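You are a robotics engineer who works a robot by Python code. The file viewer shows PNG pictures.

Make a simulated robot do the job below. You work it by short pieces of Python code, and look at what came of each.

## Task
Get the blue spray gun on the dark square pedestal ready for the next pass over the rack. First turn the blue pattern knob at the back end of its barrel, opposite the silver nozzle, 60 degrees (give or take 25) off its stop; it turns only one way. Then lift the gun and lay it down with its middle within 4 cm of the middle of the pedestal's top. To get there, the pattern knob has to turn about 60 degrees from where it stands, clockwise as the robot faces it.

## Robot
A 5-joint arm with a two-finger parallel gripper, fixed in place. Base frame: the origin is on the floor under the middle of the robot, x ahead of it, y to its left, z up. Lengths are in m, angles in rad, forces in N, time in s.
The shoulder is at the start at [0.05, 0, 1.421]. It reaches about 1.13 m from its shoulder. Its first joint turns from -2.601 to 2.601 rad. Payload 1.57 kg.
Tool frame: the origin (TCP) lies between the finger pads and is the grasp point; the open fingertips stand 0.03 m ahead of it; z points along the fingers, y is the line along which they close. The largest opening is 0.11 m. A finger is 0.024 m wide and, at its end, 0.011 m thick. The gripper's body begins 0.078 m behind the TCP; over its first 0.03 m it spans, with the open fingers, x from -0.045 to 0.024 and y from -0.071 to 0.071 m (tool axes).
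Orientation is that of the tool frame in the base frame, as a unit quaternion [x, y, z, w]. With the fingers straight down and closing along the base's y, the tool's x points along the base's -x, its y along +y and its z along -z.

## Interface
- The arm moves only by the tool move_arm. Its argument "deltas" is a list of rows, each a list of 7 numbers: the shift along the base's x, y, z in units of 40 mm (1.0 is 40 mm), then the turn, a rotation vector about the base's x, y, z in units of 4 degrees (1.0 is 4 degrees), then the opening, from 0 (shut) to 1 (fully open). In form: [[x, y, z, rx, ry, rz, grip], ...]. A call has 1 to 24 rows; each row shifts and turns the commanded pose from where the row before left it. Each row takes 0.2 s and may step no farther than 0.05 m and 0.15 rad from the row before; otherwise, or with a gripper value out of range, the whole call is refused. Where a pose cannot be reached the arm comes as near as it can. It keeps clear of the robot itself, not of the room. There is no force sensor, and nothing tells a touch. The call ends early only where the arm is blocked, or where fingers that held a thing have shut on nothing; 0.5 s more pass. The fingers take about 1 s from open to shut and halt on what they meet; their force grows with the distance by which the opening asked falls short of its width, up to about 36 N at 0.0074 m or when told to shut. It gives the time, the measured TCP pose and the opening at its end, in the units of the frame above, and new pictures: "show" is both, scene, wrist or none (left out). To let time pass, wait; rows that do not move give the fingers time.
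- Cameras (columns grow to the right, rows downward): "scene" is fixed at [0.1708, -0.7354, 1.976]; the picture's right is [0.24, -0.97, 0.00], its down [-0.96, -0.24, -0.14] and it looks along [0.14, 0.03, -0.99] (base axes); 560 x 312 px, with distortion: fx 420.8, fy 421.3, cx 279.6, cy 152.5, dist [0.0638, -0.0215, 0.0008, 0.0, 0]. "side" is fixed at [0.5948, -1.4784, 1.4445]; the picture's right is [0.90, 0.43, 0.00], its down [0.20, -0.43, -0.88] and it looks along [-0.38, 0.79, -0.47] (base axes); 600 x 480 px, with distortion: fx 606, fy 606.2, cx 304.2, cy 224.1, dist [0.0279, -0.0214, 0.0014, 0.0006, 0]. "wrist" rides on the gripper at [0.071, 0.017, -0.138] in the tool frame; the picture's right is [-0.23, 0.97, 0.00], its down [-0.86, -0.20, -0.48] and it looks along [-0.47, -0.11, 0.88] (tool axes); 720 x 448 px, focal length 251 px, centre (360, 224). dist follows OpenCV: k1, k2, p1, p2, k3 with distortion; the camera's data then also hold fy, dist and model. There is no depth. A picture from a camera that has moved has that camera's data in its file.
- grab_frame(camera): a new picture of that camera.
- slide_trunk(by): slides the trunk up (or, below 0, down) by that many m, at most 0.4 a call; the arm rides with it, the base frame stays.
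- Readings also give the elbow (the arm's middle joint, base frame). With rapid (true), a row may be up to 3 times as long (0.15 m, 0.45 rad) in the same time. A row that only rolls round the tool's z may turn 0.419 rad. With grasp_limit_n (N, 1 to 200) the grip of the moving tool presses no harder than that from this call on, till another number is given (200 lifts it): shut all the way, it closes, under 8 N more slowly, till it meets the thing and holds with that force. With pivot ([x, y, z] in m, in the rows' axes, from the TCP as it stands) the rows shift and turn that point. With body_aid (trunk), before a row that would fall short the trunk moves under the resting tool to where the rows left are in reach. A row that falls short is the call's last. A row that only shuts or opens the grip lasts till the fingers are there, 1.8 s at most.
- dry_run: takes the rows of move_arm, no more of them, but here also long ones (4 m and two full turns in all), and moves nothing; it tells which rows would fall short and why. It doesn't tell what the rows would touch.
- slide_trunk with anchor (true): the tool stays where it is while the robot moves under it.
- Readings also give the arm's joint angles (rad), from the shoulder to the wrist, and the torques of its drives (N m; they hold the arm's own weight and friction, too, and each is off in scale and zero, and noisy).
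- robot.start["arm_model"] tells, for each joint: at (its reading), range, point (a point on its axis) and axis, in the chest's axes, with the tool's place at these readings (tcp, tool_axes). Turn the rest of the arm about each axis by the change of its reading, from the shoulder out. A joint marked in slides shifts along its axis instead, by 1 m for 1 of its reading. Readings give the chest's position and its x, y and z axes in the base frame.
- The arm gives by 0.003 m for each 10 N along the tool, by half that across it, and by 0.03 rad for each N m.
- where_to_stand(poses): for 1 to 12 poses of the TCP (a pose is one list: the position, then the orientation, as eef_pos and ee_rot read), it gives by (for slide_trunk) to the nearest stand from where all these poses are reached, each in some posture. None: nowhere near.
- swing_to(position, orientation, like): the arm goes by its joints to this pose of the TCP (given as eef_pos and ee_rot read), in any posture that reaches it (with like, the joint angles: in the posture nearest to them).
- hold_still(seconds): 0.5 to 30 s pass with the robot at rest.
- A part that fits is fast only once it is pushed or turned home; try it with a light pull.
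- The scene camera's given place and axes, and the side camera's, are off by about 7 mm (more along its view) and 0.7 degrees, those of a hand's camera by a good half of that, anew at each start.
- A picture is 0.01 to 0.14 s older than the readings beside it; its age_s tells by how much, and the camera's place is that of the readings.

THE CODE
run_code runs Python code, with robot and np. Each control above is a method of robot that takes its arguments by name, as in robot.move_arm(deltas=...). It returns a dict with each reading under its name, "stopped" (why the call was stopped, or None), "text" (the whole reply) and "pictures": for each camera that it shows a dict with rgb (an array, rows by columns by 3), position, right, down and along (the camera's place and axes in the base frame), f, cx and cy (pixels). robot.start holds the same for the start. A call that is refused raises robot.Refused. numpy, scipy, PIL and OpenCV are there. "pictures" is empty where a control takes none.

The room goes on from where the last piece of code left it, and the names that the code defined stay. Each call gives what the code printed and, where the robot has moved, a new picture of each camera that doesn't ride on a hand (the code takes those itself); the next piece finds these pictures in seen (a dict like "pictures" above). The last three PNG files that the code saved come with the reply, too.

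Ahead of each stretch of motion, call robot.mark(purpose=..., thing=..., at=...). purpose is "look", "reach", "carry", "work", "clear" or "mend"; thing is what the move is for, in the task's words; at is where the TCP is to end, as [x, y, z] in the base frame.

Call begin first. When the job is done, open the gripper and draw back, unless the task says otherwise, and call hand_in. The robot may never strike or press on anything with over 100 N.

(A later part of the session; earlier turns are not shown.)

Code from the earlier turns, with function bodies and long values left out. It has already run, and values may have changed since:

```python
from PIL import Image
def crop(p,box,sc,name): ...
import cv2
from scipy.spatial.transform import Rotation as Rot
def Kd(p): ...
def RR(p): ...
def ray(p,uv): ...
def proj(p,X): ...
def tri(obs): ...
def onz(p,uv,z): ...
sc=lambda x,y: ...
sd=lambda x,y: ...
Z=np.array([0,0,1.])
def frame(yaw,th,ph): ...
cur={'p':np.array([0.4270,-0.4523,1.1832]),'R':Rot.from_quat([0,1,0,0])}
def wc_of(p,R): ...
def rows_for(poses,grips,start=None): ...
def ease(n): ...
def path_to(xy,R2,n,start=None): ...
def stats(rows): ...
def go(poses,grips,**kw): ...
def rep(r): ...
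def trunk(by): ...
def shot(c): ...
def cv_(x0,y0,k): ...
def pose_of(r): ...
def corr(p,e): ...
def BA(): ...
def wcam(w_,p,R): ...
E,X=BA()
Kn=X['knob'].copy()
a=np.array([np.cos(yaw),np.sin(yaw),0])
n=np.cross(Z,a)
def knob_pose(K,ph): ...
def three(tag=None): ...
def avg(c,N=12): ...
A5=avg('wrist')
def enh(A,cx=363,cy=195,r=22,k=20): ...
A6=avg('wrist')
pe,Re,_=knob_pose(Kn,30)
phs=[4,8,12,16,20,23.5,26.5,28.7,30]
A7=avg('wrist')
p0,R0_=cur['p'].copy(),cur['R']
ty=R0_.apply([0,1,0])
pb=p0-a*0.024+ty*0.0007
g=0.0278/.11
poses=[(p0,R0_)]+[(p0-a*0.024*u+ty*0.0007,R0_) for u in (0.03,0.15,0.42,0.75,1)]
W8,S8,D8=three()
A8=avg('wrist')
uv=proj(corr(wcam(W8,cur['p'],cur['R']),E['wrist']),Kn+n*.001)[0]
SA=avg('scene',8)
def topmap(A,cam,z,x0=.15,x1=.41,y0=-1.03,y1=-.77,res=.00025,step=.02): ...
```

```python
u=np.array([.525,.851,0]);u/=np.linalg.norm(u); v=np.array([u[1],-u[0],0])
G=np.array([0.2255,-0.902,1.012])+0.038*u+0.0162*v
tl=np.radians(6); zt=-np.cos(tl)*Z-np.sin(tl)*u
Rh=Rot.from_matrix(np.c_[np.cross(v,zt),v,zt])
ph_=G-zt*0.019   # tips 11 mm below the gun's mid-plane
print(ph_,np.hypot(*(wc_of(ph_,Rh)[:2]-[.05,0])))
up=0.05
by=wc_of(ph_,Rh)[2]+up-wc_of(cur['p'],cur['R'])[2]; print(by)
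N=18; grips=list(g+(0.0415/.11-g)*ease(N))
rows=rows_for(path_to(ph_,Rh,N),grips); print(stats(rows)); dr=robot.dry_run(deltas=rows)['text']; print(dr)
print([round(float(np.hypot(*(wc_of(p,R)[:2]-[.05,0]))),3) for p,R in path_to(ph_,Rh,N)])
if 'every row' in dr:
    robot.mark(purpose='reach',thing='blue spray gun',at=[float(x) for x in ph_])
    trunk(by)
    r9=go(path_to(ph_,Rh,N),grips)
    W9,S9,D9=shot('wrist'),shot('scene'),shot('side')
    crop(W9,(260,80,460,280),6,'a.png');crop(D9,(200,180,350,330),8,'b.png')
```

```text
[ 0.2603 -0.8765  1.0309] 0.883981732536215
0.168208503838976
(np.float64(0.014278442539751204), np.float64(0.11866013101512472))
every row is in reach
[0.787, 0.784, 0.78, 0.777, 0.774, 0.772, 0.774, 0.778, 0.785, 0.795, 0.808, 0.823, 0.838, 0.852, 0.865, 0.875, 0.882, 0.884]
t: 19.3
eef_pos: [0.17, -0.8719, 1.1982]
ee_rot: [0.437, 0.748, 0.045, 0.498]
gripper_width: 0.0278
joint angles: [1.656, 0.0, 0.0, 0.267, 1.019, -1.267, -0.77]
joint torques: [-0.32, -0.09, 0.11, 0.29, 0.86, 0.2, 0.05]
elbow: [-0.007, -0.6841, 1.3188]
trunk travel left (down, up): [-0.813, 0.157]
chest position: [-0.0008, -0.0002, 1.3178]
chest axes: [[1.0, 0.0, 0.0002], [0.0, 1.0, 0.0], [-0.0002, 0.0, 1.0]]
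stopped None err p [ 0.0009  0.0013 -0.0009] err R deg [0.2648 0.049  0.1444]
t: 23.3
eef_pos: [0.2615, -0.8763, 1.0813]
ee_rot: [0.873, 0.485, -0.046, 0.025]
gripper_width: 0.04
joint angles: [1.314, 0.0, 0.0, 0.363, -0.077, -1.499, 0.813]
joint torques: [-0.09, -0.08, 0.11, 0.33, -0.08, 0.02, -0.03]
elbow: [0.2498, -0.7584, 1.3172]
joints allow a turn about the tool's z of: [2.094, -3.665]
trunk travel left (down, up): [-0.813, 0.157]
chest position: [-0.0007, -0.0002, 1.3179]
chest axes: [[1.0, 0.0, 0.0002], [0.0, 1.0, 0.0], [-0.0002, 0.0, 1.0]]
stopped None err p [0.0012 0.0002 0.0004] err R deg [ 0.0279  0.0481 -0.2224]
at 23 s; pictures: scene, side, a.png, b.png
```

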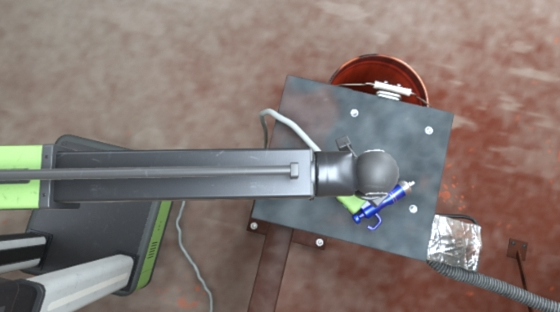

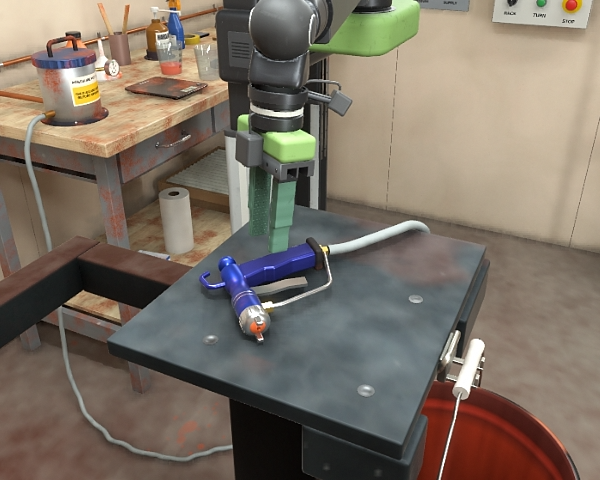

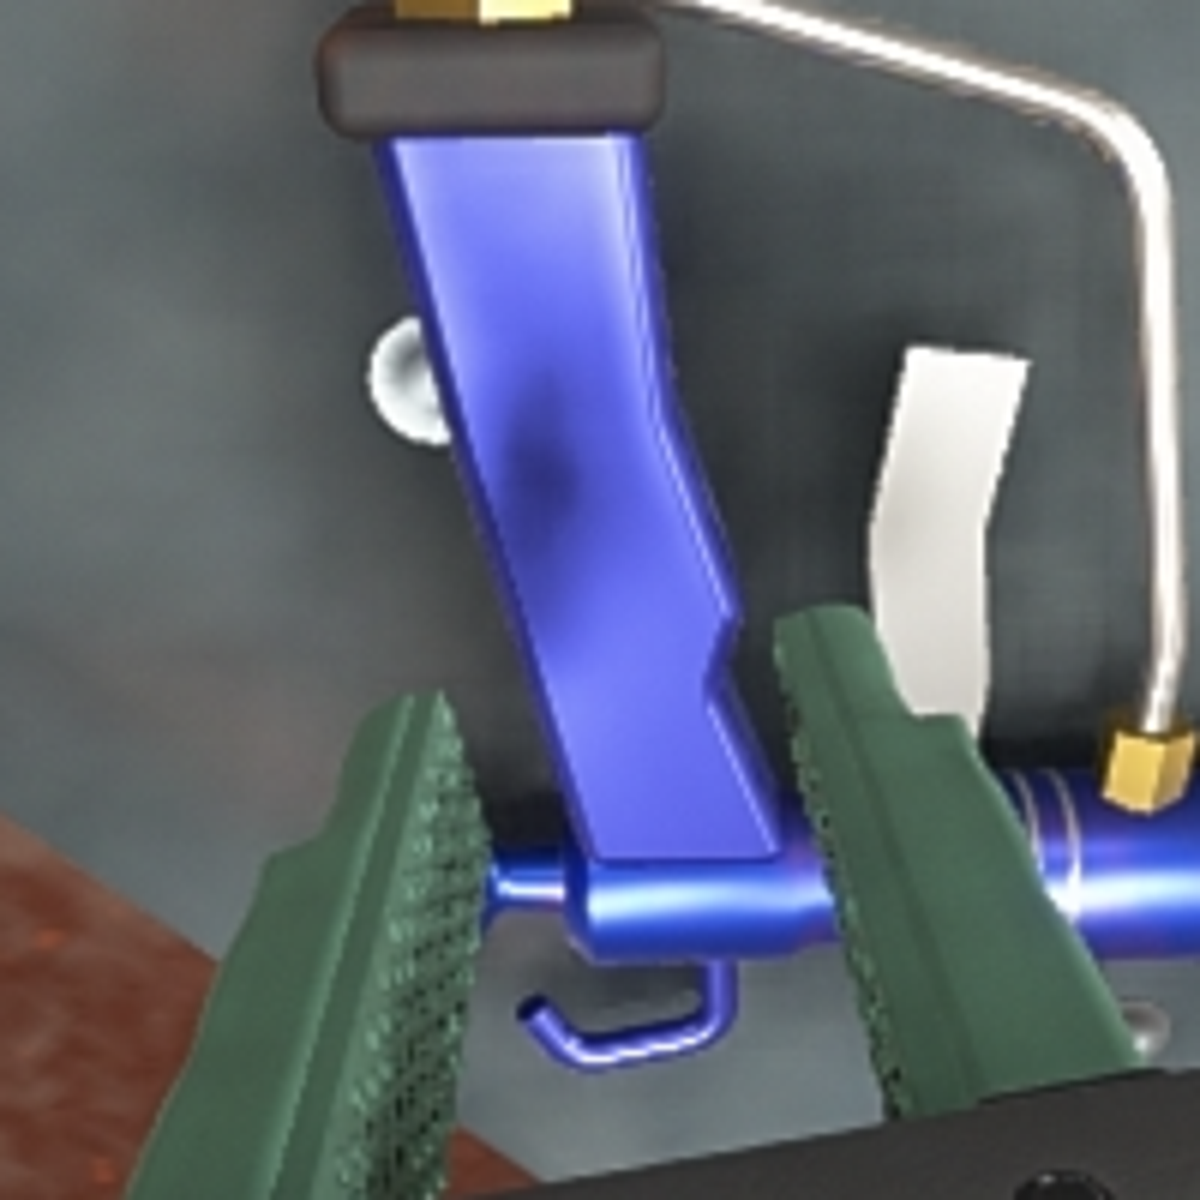

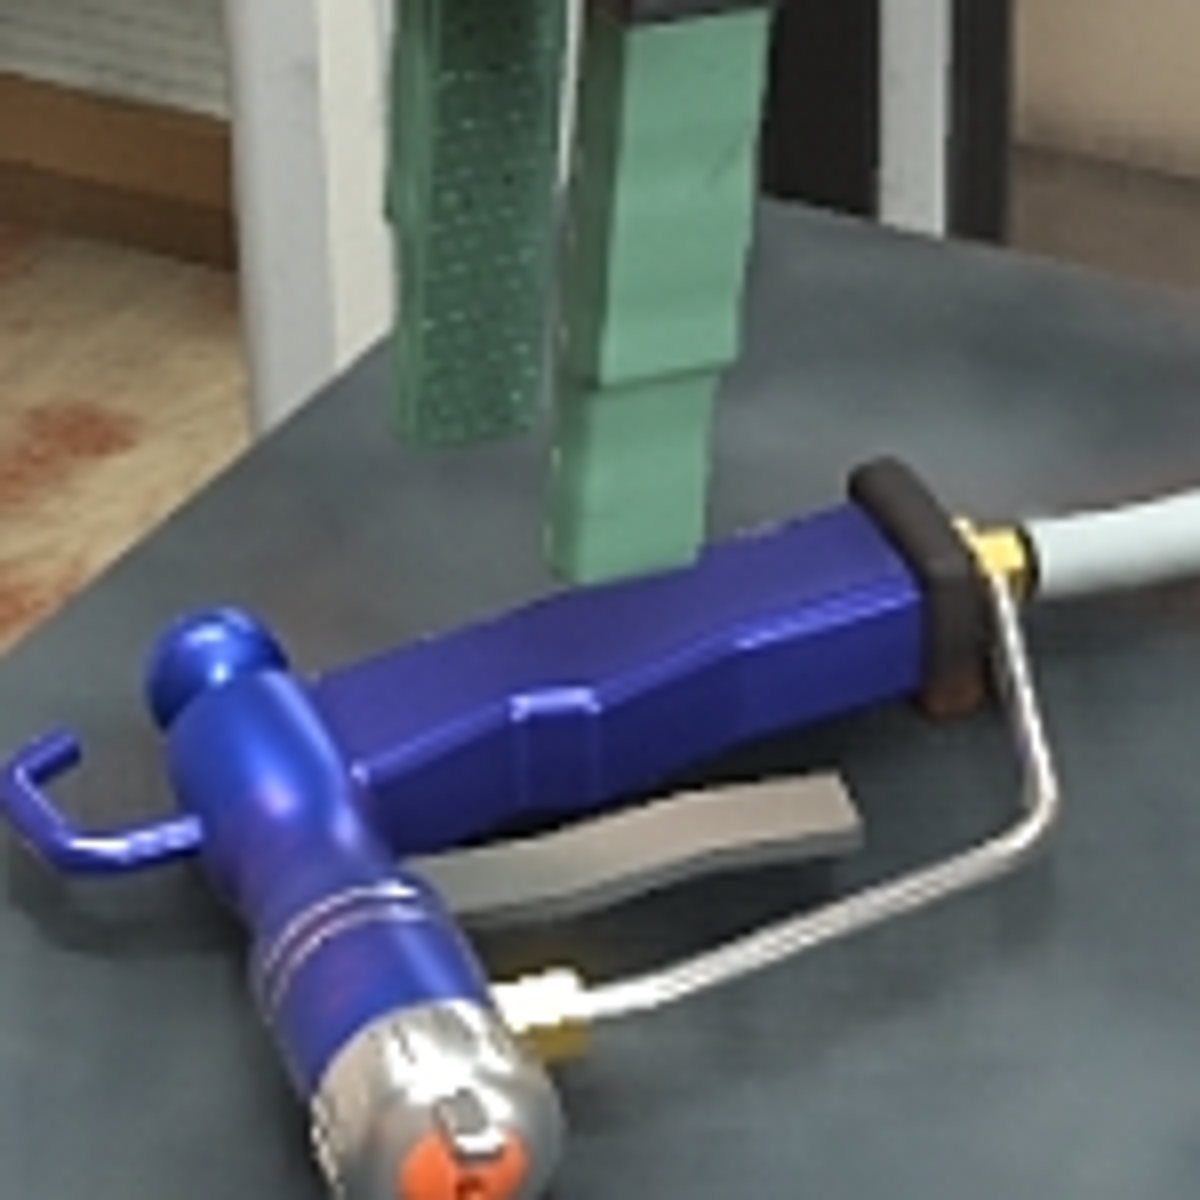

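```python
Wc=corr(wcam(W9,cur['p'],cur['R']),E['wrist']); Dc=corr(D9,E['side']); f=cv_(260,80,6); f2=cv_(200,180,8)
print('bump',tri([(Wc,f(735,615)),(Dc,f2(593,697))]),'trig',tri([(Wc,f(906,348)),(Dc,f2(840,773))]),tri([(Wc,f(1030,360)),(Dc,f2(862,822))]))
for k,px,z in [('rear1',(372,145),1.024),('rear2',(510,620),1.024),('rear3',(565,815),1.024),('bump',(742,615),1.025),('notch',(722,690),1.025),('front',(680,420),1.025),('trig_end',(906,348),1.016),('trig2',(870,540),1.016),('trig3',(874,610),1.016)]:
    q=onz(Wc,f(*px),z)-G; print(k,round(q@u,4),round(q@v,4))
```

```text
bump (array([ 0.2727, -0.8881,  1.0228]), [0.0, 0.0]) trig (array([ 0.3124, -0.8789,  1.0141]), [0.0, 0.0]) (array([ 0.3228, -0.8916,  1.0153]), [0.0004, 0.0004])
rear1 0.068 -0.0142
rear2 0.0058 -0.0141
rear3 -0.0274 -0.0143
bump -0.0005 0.0176
notch -0.0114 0.0128
front 0.0283 0.0145
trig_end 0.0278 0.0453
trig2 0.0023 0.0374
trig3 -0.0086 0.0366
at 23 s; pictures: none, as the robot has not moved
```

```python
robot.mark(purpose='reach',thing='blue spray gun',at=[float(x) for x in ph_])
r10=trunk(-up)
W10=shot('wrist'); crop(W10,(260,80,460,280),5,'a.png')
if r10['stopped'] is None and abs(r10['eef_pos'][2]-cur['p'][2])<0.003:
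    r11=go([(cur['p'],cur['R'])],[0],grasp_limit_n=34)
W11,S11,D11=shot('wrist'),shot('scene'),shot('side')
crop(W11,(260,80,460,280),5,'b.png');crop(D11,(200,180,350,330),7,'c.png')
```

```text
t: 24.7
eef_pos: [0.2617, -0.8754, 1.0311]
ee_rot: [0.873, 0.485, -0.046, 0.025]
gripper_width: 0.04
joint angles: [1.314, 0.0, 0.0, 0.363, -0.077, -1.499, 0.813]
joint torques: [-0.39, -0.08, 0.11, 0.28, -0.13, 0.08, 0.03]
elbow: [0.2484, -0.7573, 1.2671]
trunk travel left (down, up): [-0.763, 0.207]
chest position: [-0.0005, -0.0002, 1.2676]
chest axes: [[1.0, 0.0, 0.0002], [0.0, 1.0, 0.0001], [-0.0002, -0.0001, 1.0]]
stopped None err p [0.0014 0.0011 0.0002] err R deg [ 0.0279  0.0481 -0.2224]
t: 25.2
eef_pos: [0.2618, -0.8753, 1.0311]
ee_rot: [0.872, 0.486, -0.046, 0.025]
gripper_width: 0.0295
joint angles: [1.314, 0.0, 0.0, 0.363, -0.075, -1.499, 0.813]
joint torques: [0.94, -0.08, 0.11, -0.44, -0.21, 0.14, -0.02]
elbow: [0.2484, -0.7573, 1.2671]
joints allow a turn about the tool's z of: [2.094, -3.665]
trunk travel left (down, up): [-0.763, 0.207]
chest position: [-0.0005, -0.0001, 1.2676]
chest axes: [[1.0, 0.0, 0.0002], [0.0, 1.0, 0.0], [-0.0002, 0.0, 1.0]]
stopped None err p [0.0015 0.0012 0.0002] err R deg [ 0.0302  0.0563 -0.0667]
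at 25 s; pictures: scene, side, a.png, b.png, c.png
```

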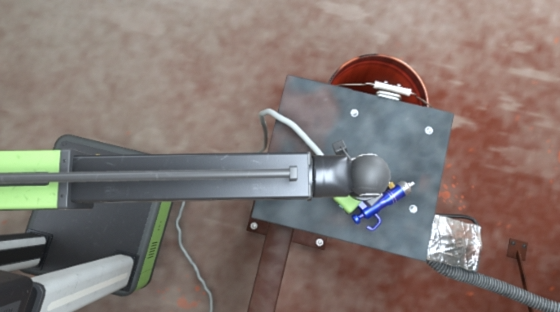

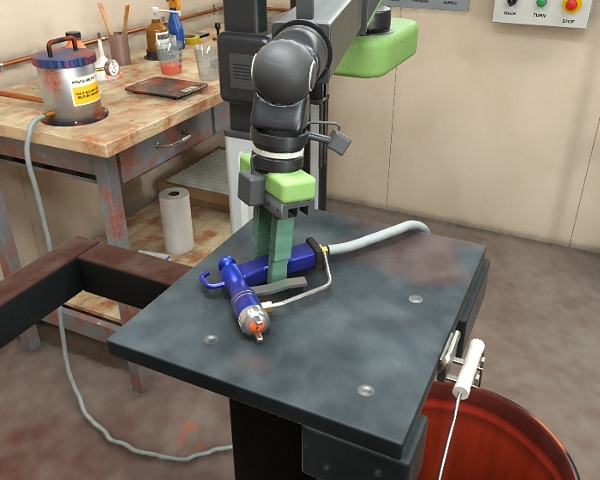

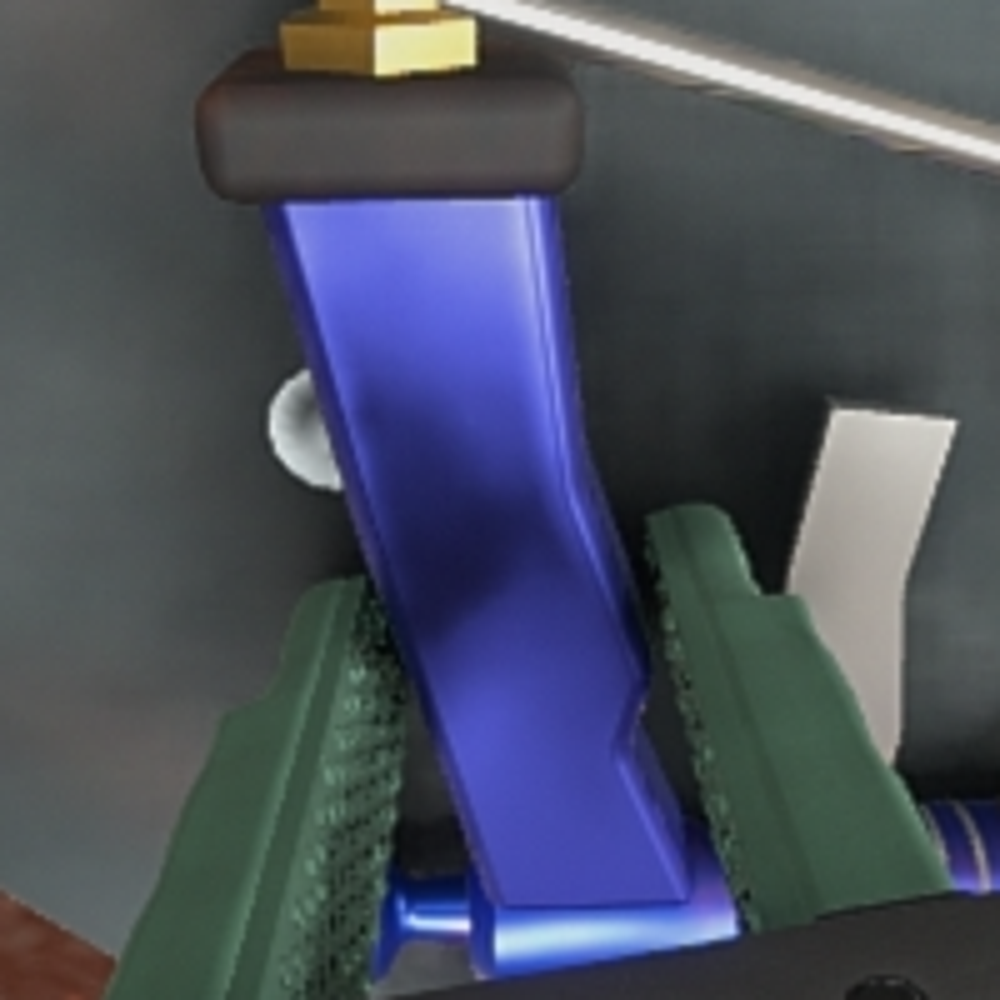

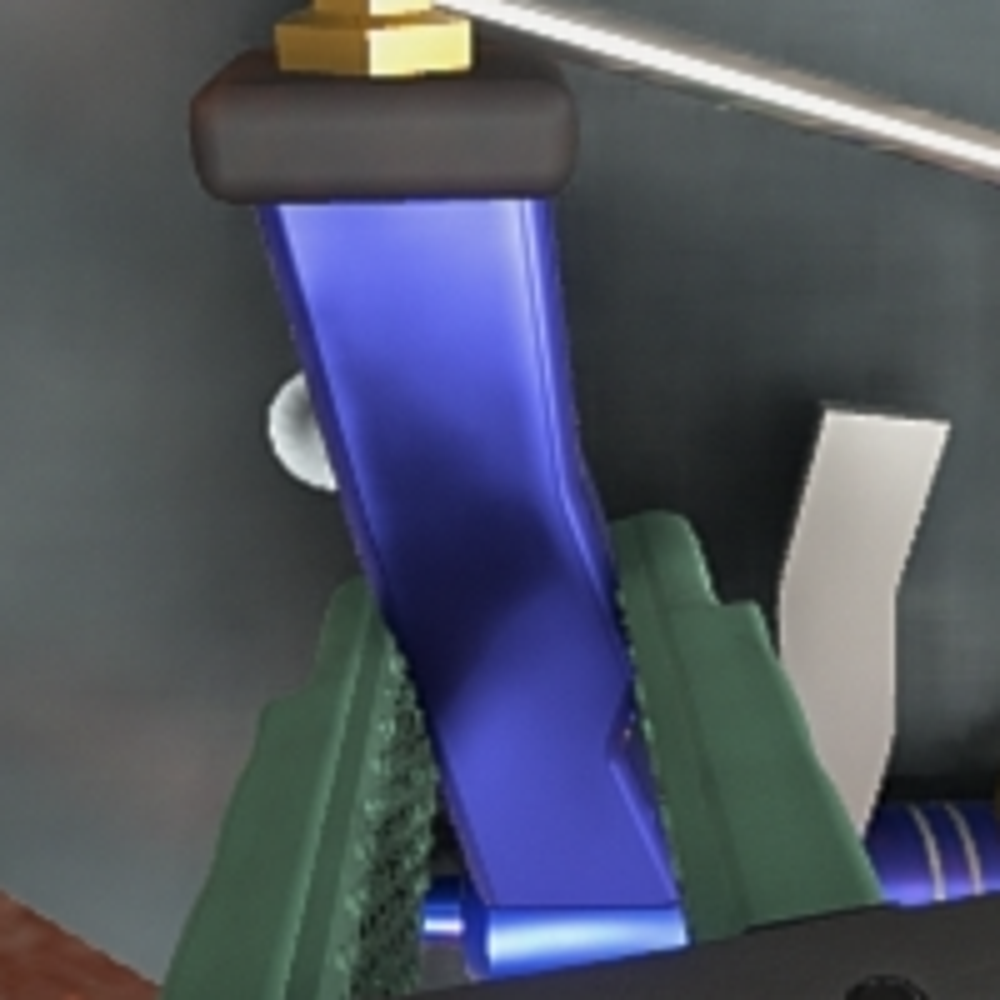

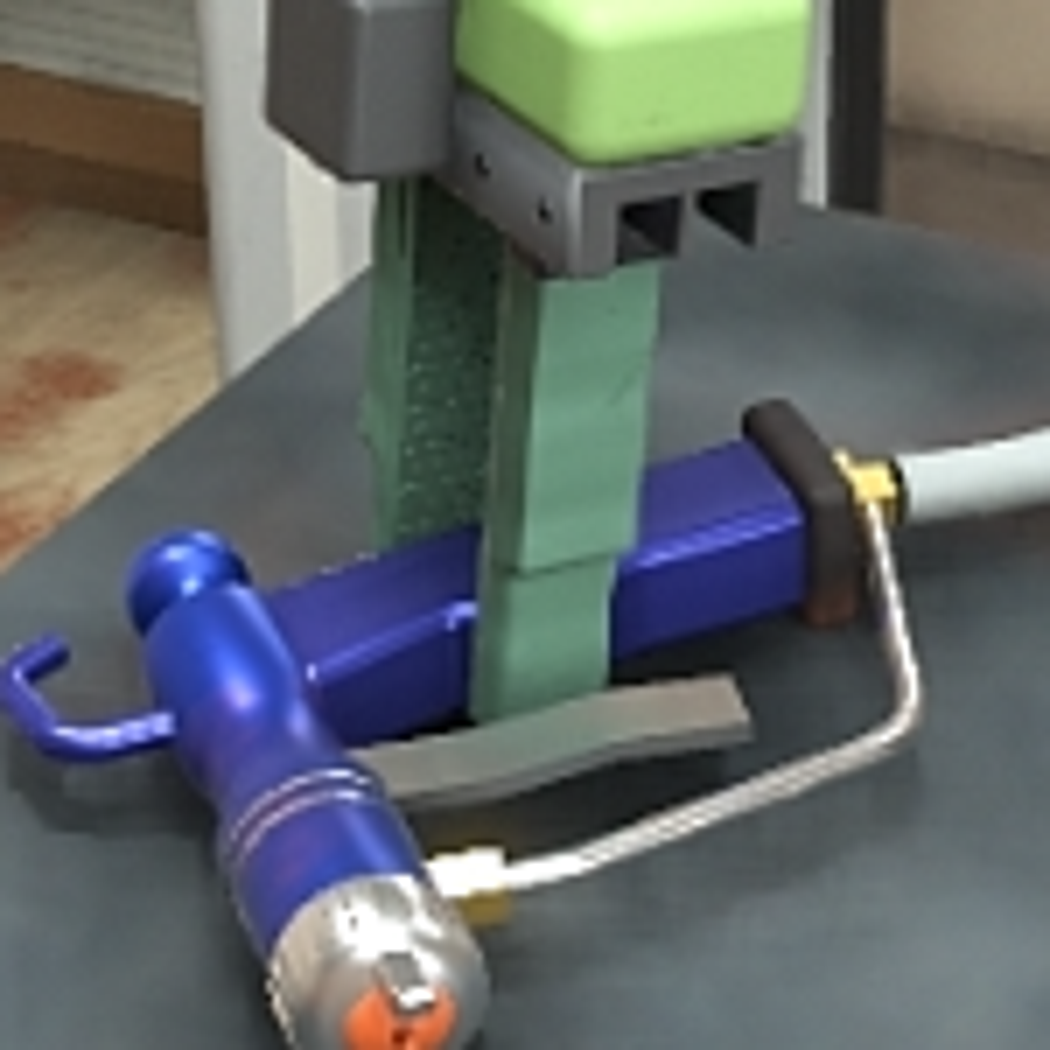

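```python
shift=np.array([0.051,0.041,0]); pt=cur['p']+shift
robot.mark(purpose='carry',thing='blue spray gun',at=[float(x) for x in pt])
r12=trunk(0.08)
W12,S12,D12=shot('wrist'),shot('scene'),shot('side')
crop(W12,(260,80,460,280),5,'a.png');crop(D12,(170,130,470,360),4,'b.png')
```

```text
t: 26.7
eef_pos: [0.2613, -0.8761, 1.1128]
ee_rot: [0.872, 0.487, -0.048, 0.024]
gripper_width: 0.0294
joint angles: [1.312, 0.0, 0.0, 0.363, -0.08, -1.499, 0.813]
joint torques: [0.52, -0.09, 0.11, 1.16, -0.12, 0.25, 0.07]
elbow: [0.2505, -0.7561, 1.3486]
trunk travel left (down, up): [-0.843, 0.127]
chest position: [0.0004, -0.0018, 1.3496]
chest axes: [[1.0, 0.0, 0.0], [0.0, 1.0, 0.0004], [0.0, -0.0004, 1.0]]
stopped None err p [0.001  0.0004 0.0019] err R deg [0.0239 0.3147 0.0221]
at 27 s; pictures: scene, side, a.png, b.png
```

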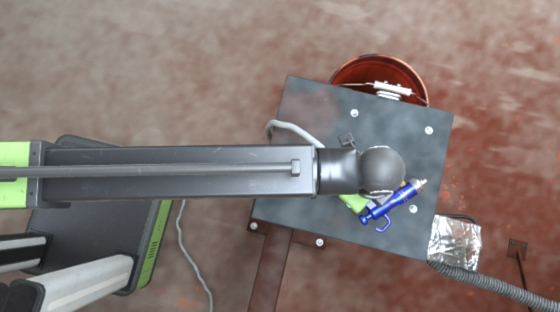

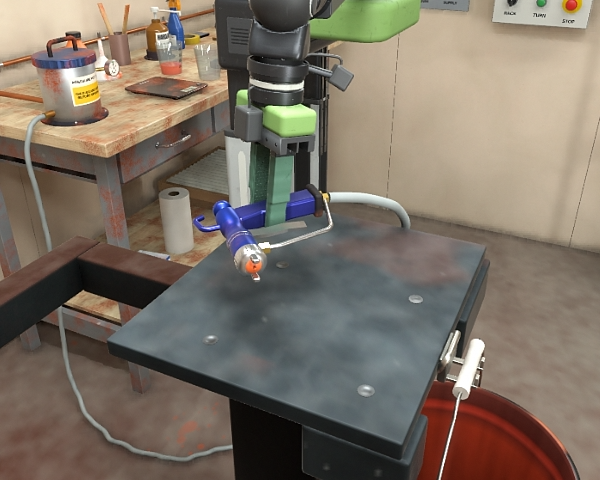

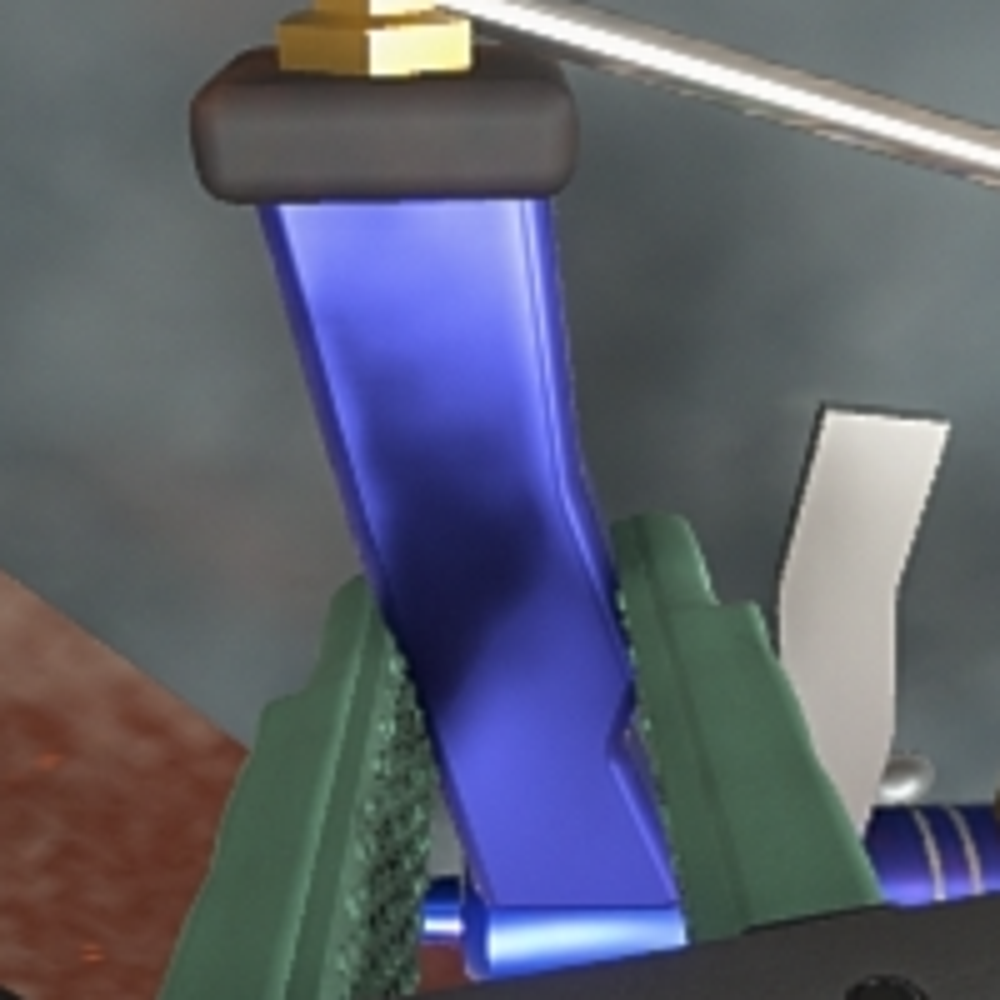

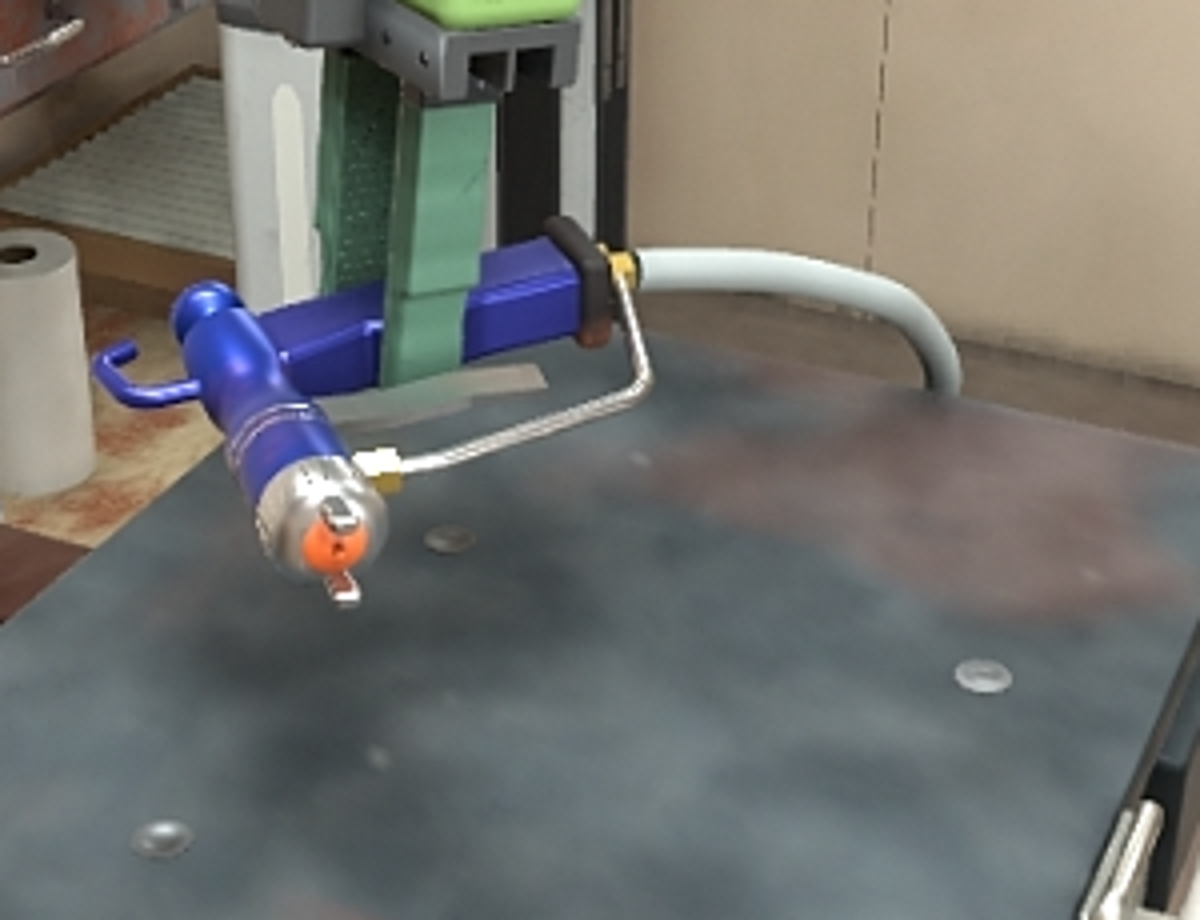

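```python
robot.mark(purpose='carry',thing='blue spray gun',at=[float(x) for x in pt])
poses=path_to(pt,cur['R'],7)
print(robot.dry_run(deltas=rows_for(poses,[0]*7))['text'])
r13=go(poses,[0]*7)
if r13['stopped'] is None and r13['gripper_width']>0.027:
    r14=trunk(-0.08)
W14,S14,D14=shot('wrist'),shot('scene'),shot('side')
crop(W14,(260,80,460,280),5,'a.png');crop(D14,(200,170,500,400),4,'b.png')
```

```text
every row is in reach
t: 29.0
eef_pos: [0.3124, -0.835, 1.1128]
ee_rot: [0.872, 0.487, -0.047, 0.025]
gripper_width: 0.0294
joint angles: [1.244, 0.0, 0.0, 0.34, -0.082, -1.504, 0.881]
joint torques: [0.39, -0.07, 0.1, -0.02, -0.04, 0.14, 0.0]
elbow: [0.2915, -0.7221, 1.3479]
joints allow a turn about the tool's z of: [2.094, -3.84]
trunk travel left (down, up): [-0.843, 0.127]
chest position: [0.0005, -0.0019, 1.35]
chest axes: [[1.0, 0.0, 0.0], [0.0, 1.0, 0.0005], [0.0, -0.0005, 1.0]]
stopped None err p [0.0011 0.0005 0.0019] err R deg [-0.0203  0.1591  0.0303]
t: 30.4
eef_pos: [0.3127, -0.8365, 1.0305]
ee_rot: [0.872, 0.487, -0.043, 0.024]
gripper_width: 0.0294
joint angles: [1.246, 0.0, 0.0, 0.34, -0.077, -1.508, 0.88]
joint torques: [-0.32, -0.08, 0.11, 0.02, -0.17, 0.18, 0.02]
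elbow: [0.2943, -0.7227, 1.2709]
trunk travel left (down, up): [-0.763, 0.207]
chest position: [0.0004, -0.0012, 1.2686]
chest axes: [[1.0, 0.0, 0.0], [0.0, 1.0, 0.0004], [0.0, -0.0004, 1.0]]
stopped None err p [ 0.0014 -0.001  -0.0004] err R deg [ 0.3027 -0.1849  0.0368]
at 30 s; pictures: scene, side, a.png, b.png
```

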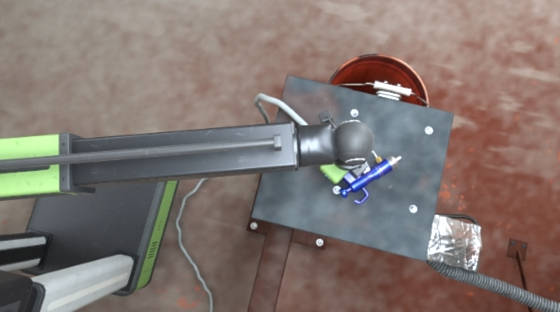

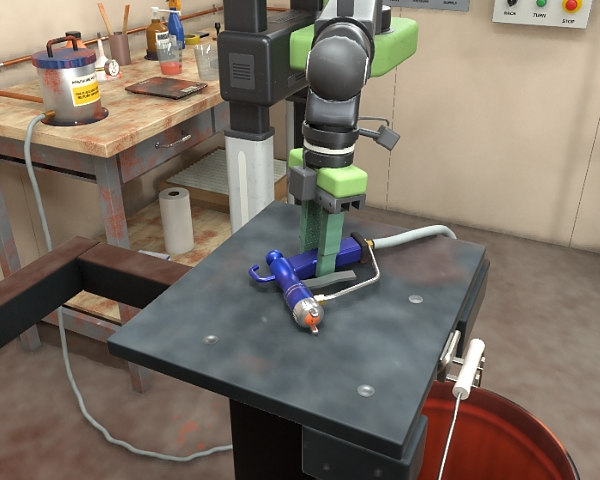

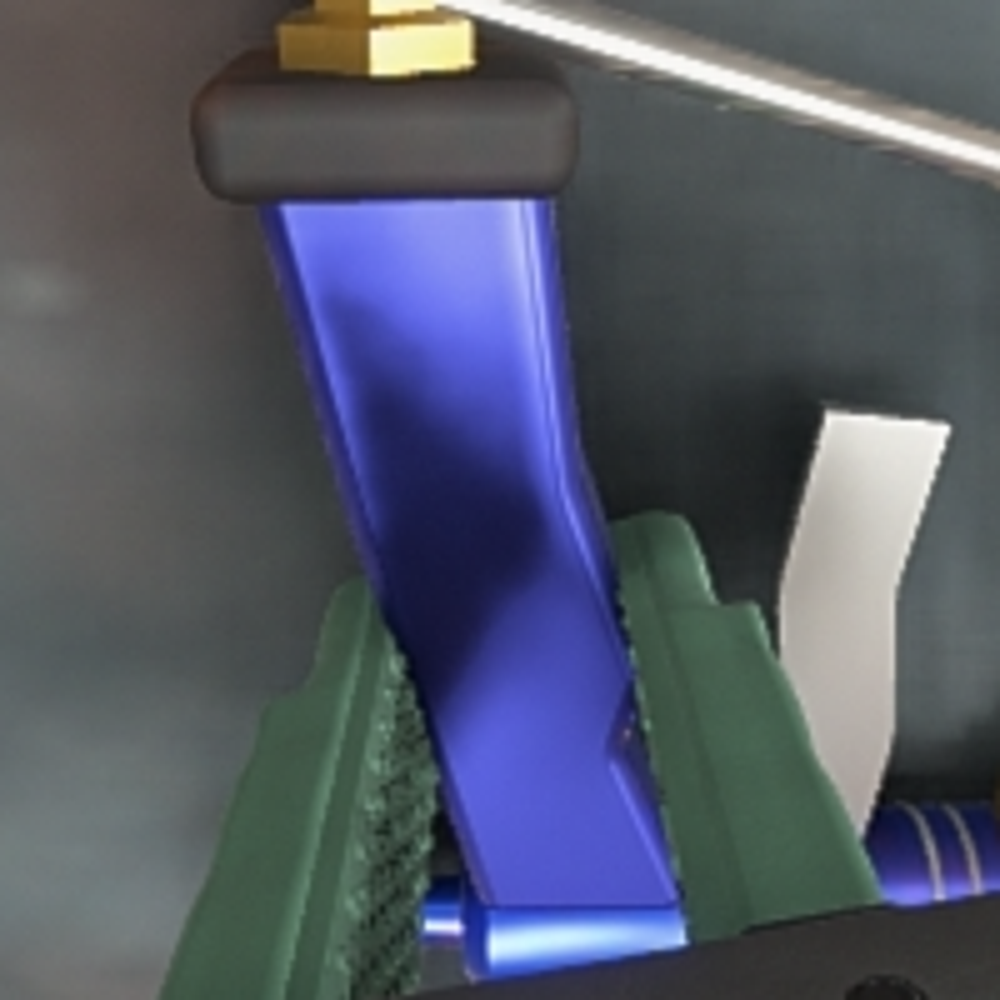

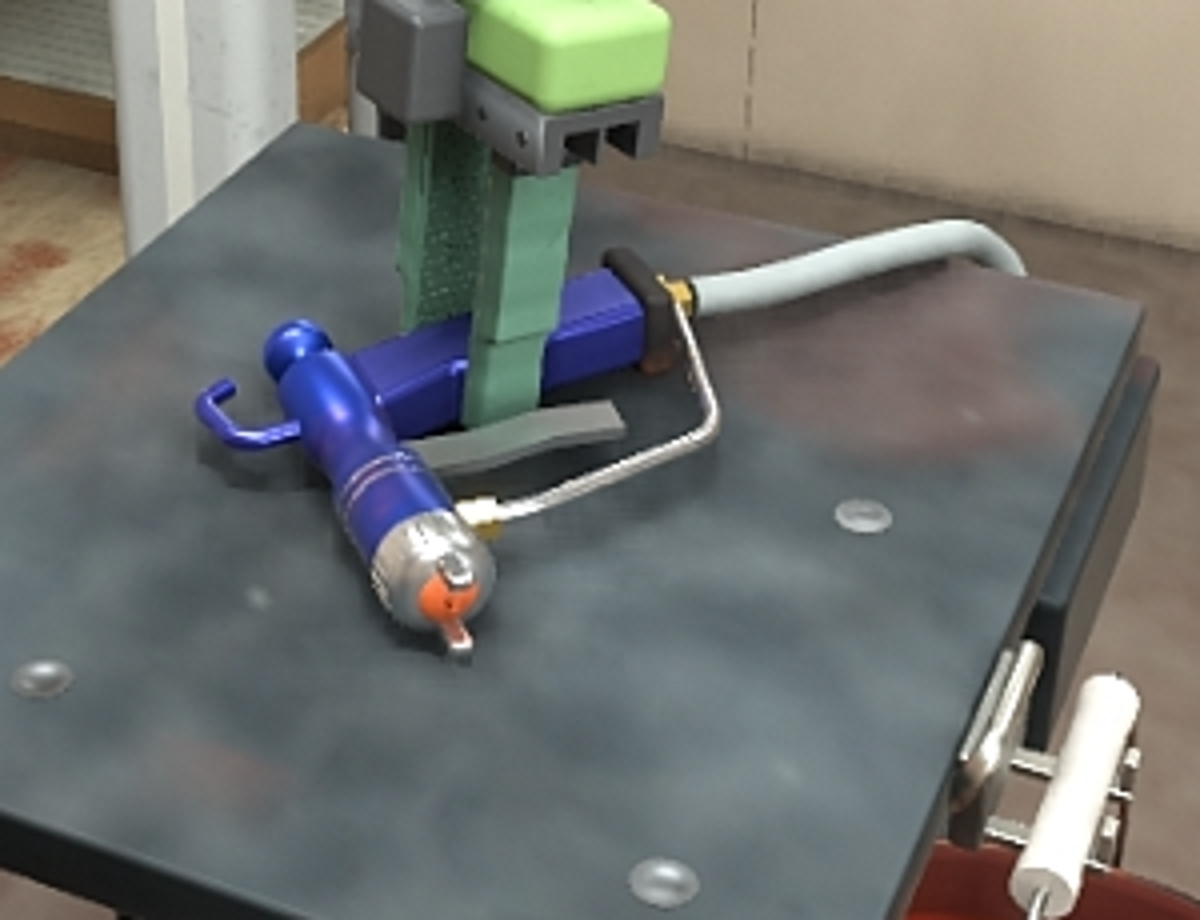

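```python
pend=np.array([0.19,-0.69,cur['p'][2]+0.09])
robot.mark(purpose='clear',thing='blue spray gun',at=[float(x) for x in pend])
g=0.039/.11
r15=go([(cur['p'],cur['R'])],[g])
if r15['gripper_width']>0.036:
    trunk(0.09)
    N=10
    r16=go(path_to(pend,cur['R'],N),list(np.minimum(1,g+(1-g)*np.arange(1,N+1)/7)))
W16,S16,D16=shot('wrist'),shot('scene'),shot('side')
Sc=corr(S16,E['scene'])
C=np.mean([X[k] for k in X if k.startswith('c_')],axis=0); print('centre',C)
im=topmap(avg('scene',6),Sc,1.015,x0=.20,x1=.46,y0=-.99,y1=-.73)
cc=(int((C[0]-.20)/.00025),int((-.73-C[1])/.00025)); cv2.circle(im,cc,160,(255,0,0),2); cv2.circle(im,cc,4,(255,0,0),-1)
Image.fromarray(im).save('a.png'); crop(W16,(0,0,720,448),2,'b.png')
```

```text
t: 31.4
eef_pos: [0.3122, -0.8357, 1.0302]
ee_rot: [0.872, 0.487, -0.043, 0.028]
gripper_width: 0.0392
joint angles: [1.246, 0.0, 0.0, 0.339, -0.077, -1.501, 0.88]
joint torques: [-0.07, -0.08, 0.1, -0.23, -0.1, 0.09, -0.02]
elbow: [0.2919, -0.7207, 1.2673]
joints allow a turn about the tool's z of: [2.094, -3.84]
trunk travel left (down, up): [-0.763, 0.207]
chest position: [-0.0011, 0.0007, 1.2673]
chest axes: [[1.0, 0.0, 0.0002], [0.0, 1.0, 0.0001], [-0.0002, -0.0001, 1.0]]
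stopped None err p [ 0.0009 -0.0002 -0.0007] err R deg [-0.097  -0.4079  0.0577]
t: 33.0
eef_pos: [0.3121, -0.8353, 1.1213]
ee_rot: [0.872, 0.487, -0.045, 0.024]
gripper_width: 0.0392
joint angles: [1.244, 0.0, 0.0, 0.34, -0.08, -1.506, 0.881]
joint torques: [0.45, -0.07, 0.1, 0.31, -0.04, 0.04, -0.05]
elbow: [0.2914, -0.7217, 1.3566]
trunk travel left (down, up): [-0.853, 0.117]
chest position: [0.0002, 0.0004, 1.3565]
chest axes: [[1.0, 0.0, 0.0002], [0.0, 1.0, 0.0], [-0.0002, 0.0, 1.0]]
stopped None err p [0.0008 0.0002 0.0004] err R deg [0.1911 0.015  0.0309]
t: 35.3
eef_pos: [0.1903, -0.6891, 1.1214]
ee_rot: [0.871, 0.488, -0.044, 0.025]
gripper_width: 0.1101
joint angles: [1.346, 0.0, 0.0, 0.168, -0.068, -1.499, 0.777]
joint torques: [0.33, -0.08, 0.11, 0.49, -0.15, 0.03, -0.03]
elbow: [0.1811, -0.5722, 1.3596]
joints allow a turn about the tool's z of: [2.094, -3.665]
trunk travel left (down, up): [-0.853, 0.117]
chest position: [0.0002, 0.0004, 1.3563]
chest axes: [[1.0, 0.0, 0.0002], [0.0, 1.0, 0.0], [-0.0002, 0.0, 1.0]]
stopped None err p [0.0003 0.0009 0.0005] err R deg [ 0.1494 -0.1326  0.1948]
centre [ 0.3279 -0.8646  0.9923]
at 35 s; pictures: scene, side, a.png, b.png
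```

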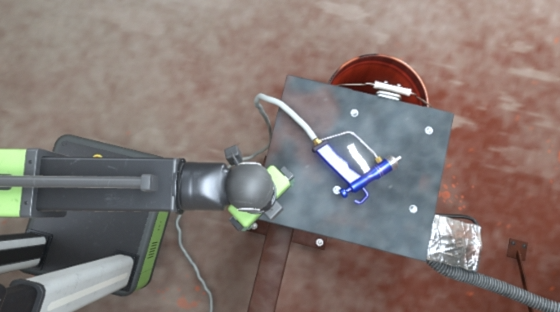

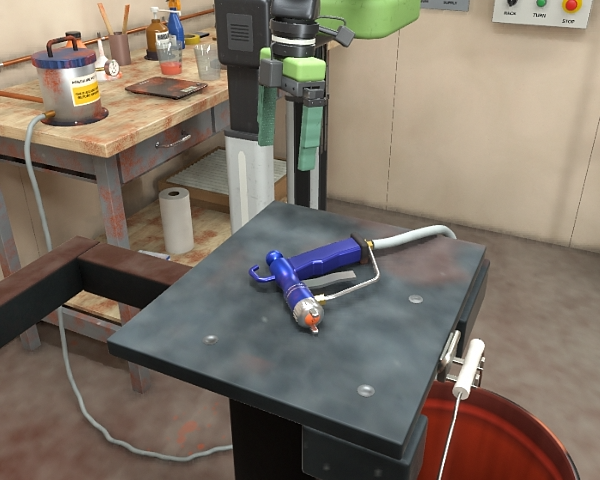

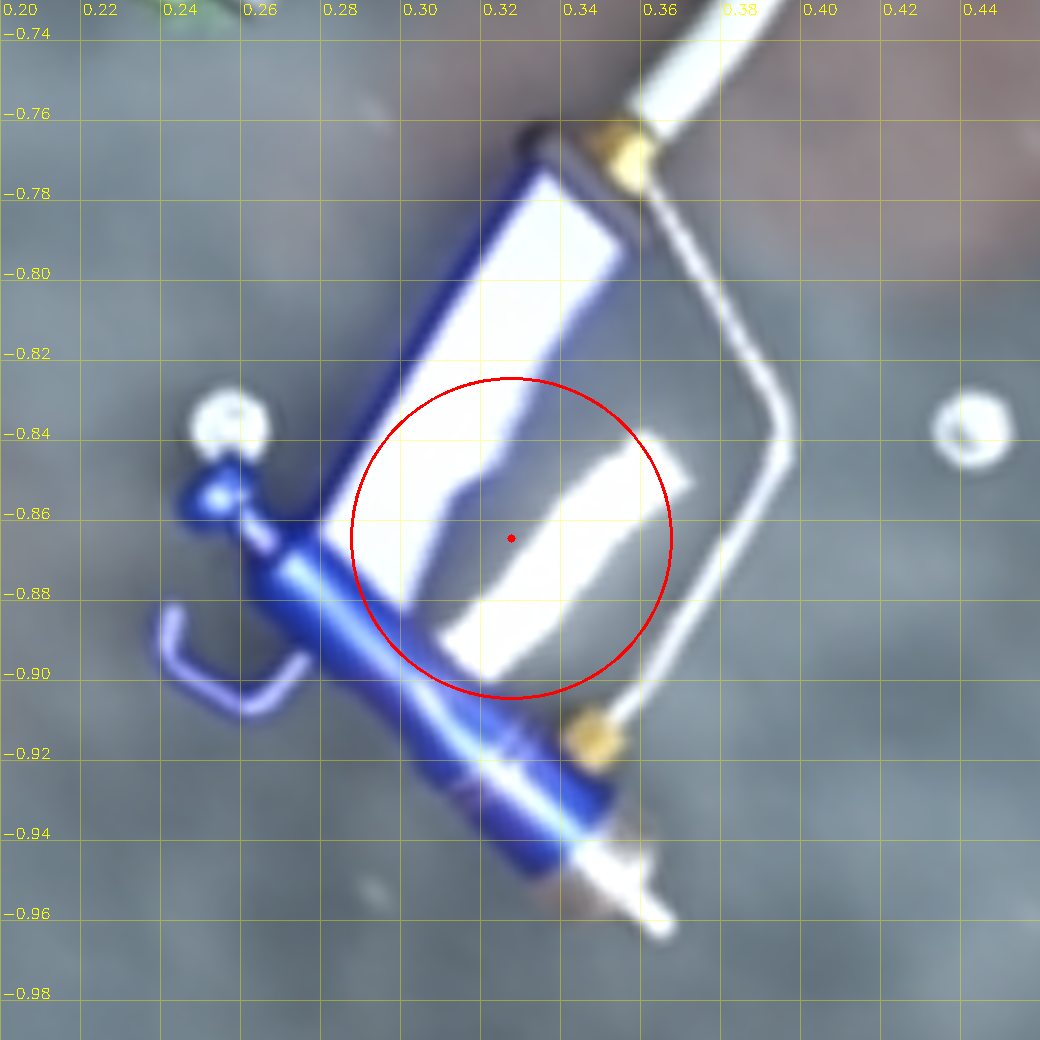

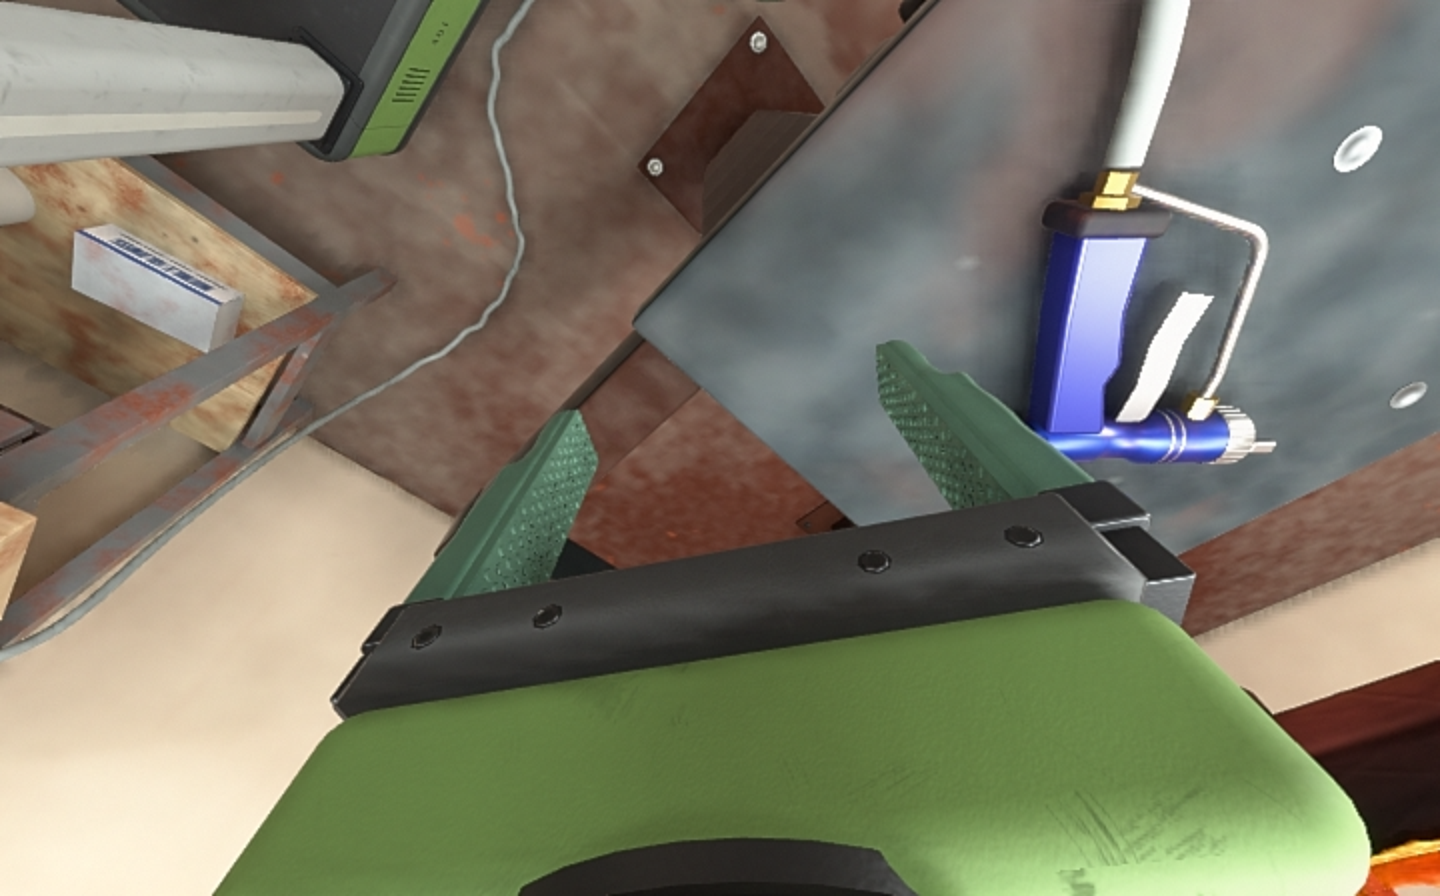

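Request:
hand_in()

```text
Handed in.
```

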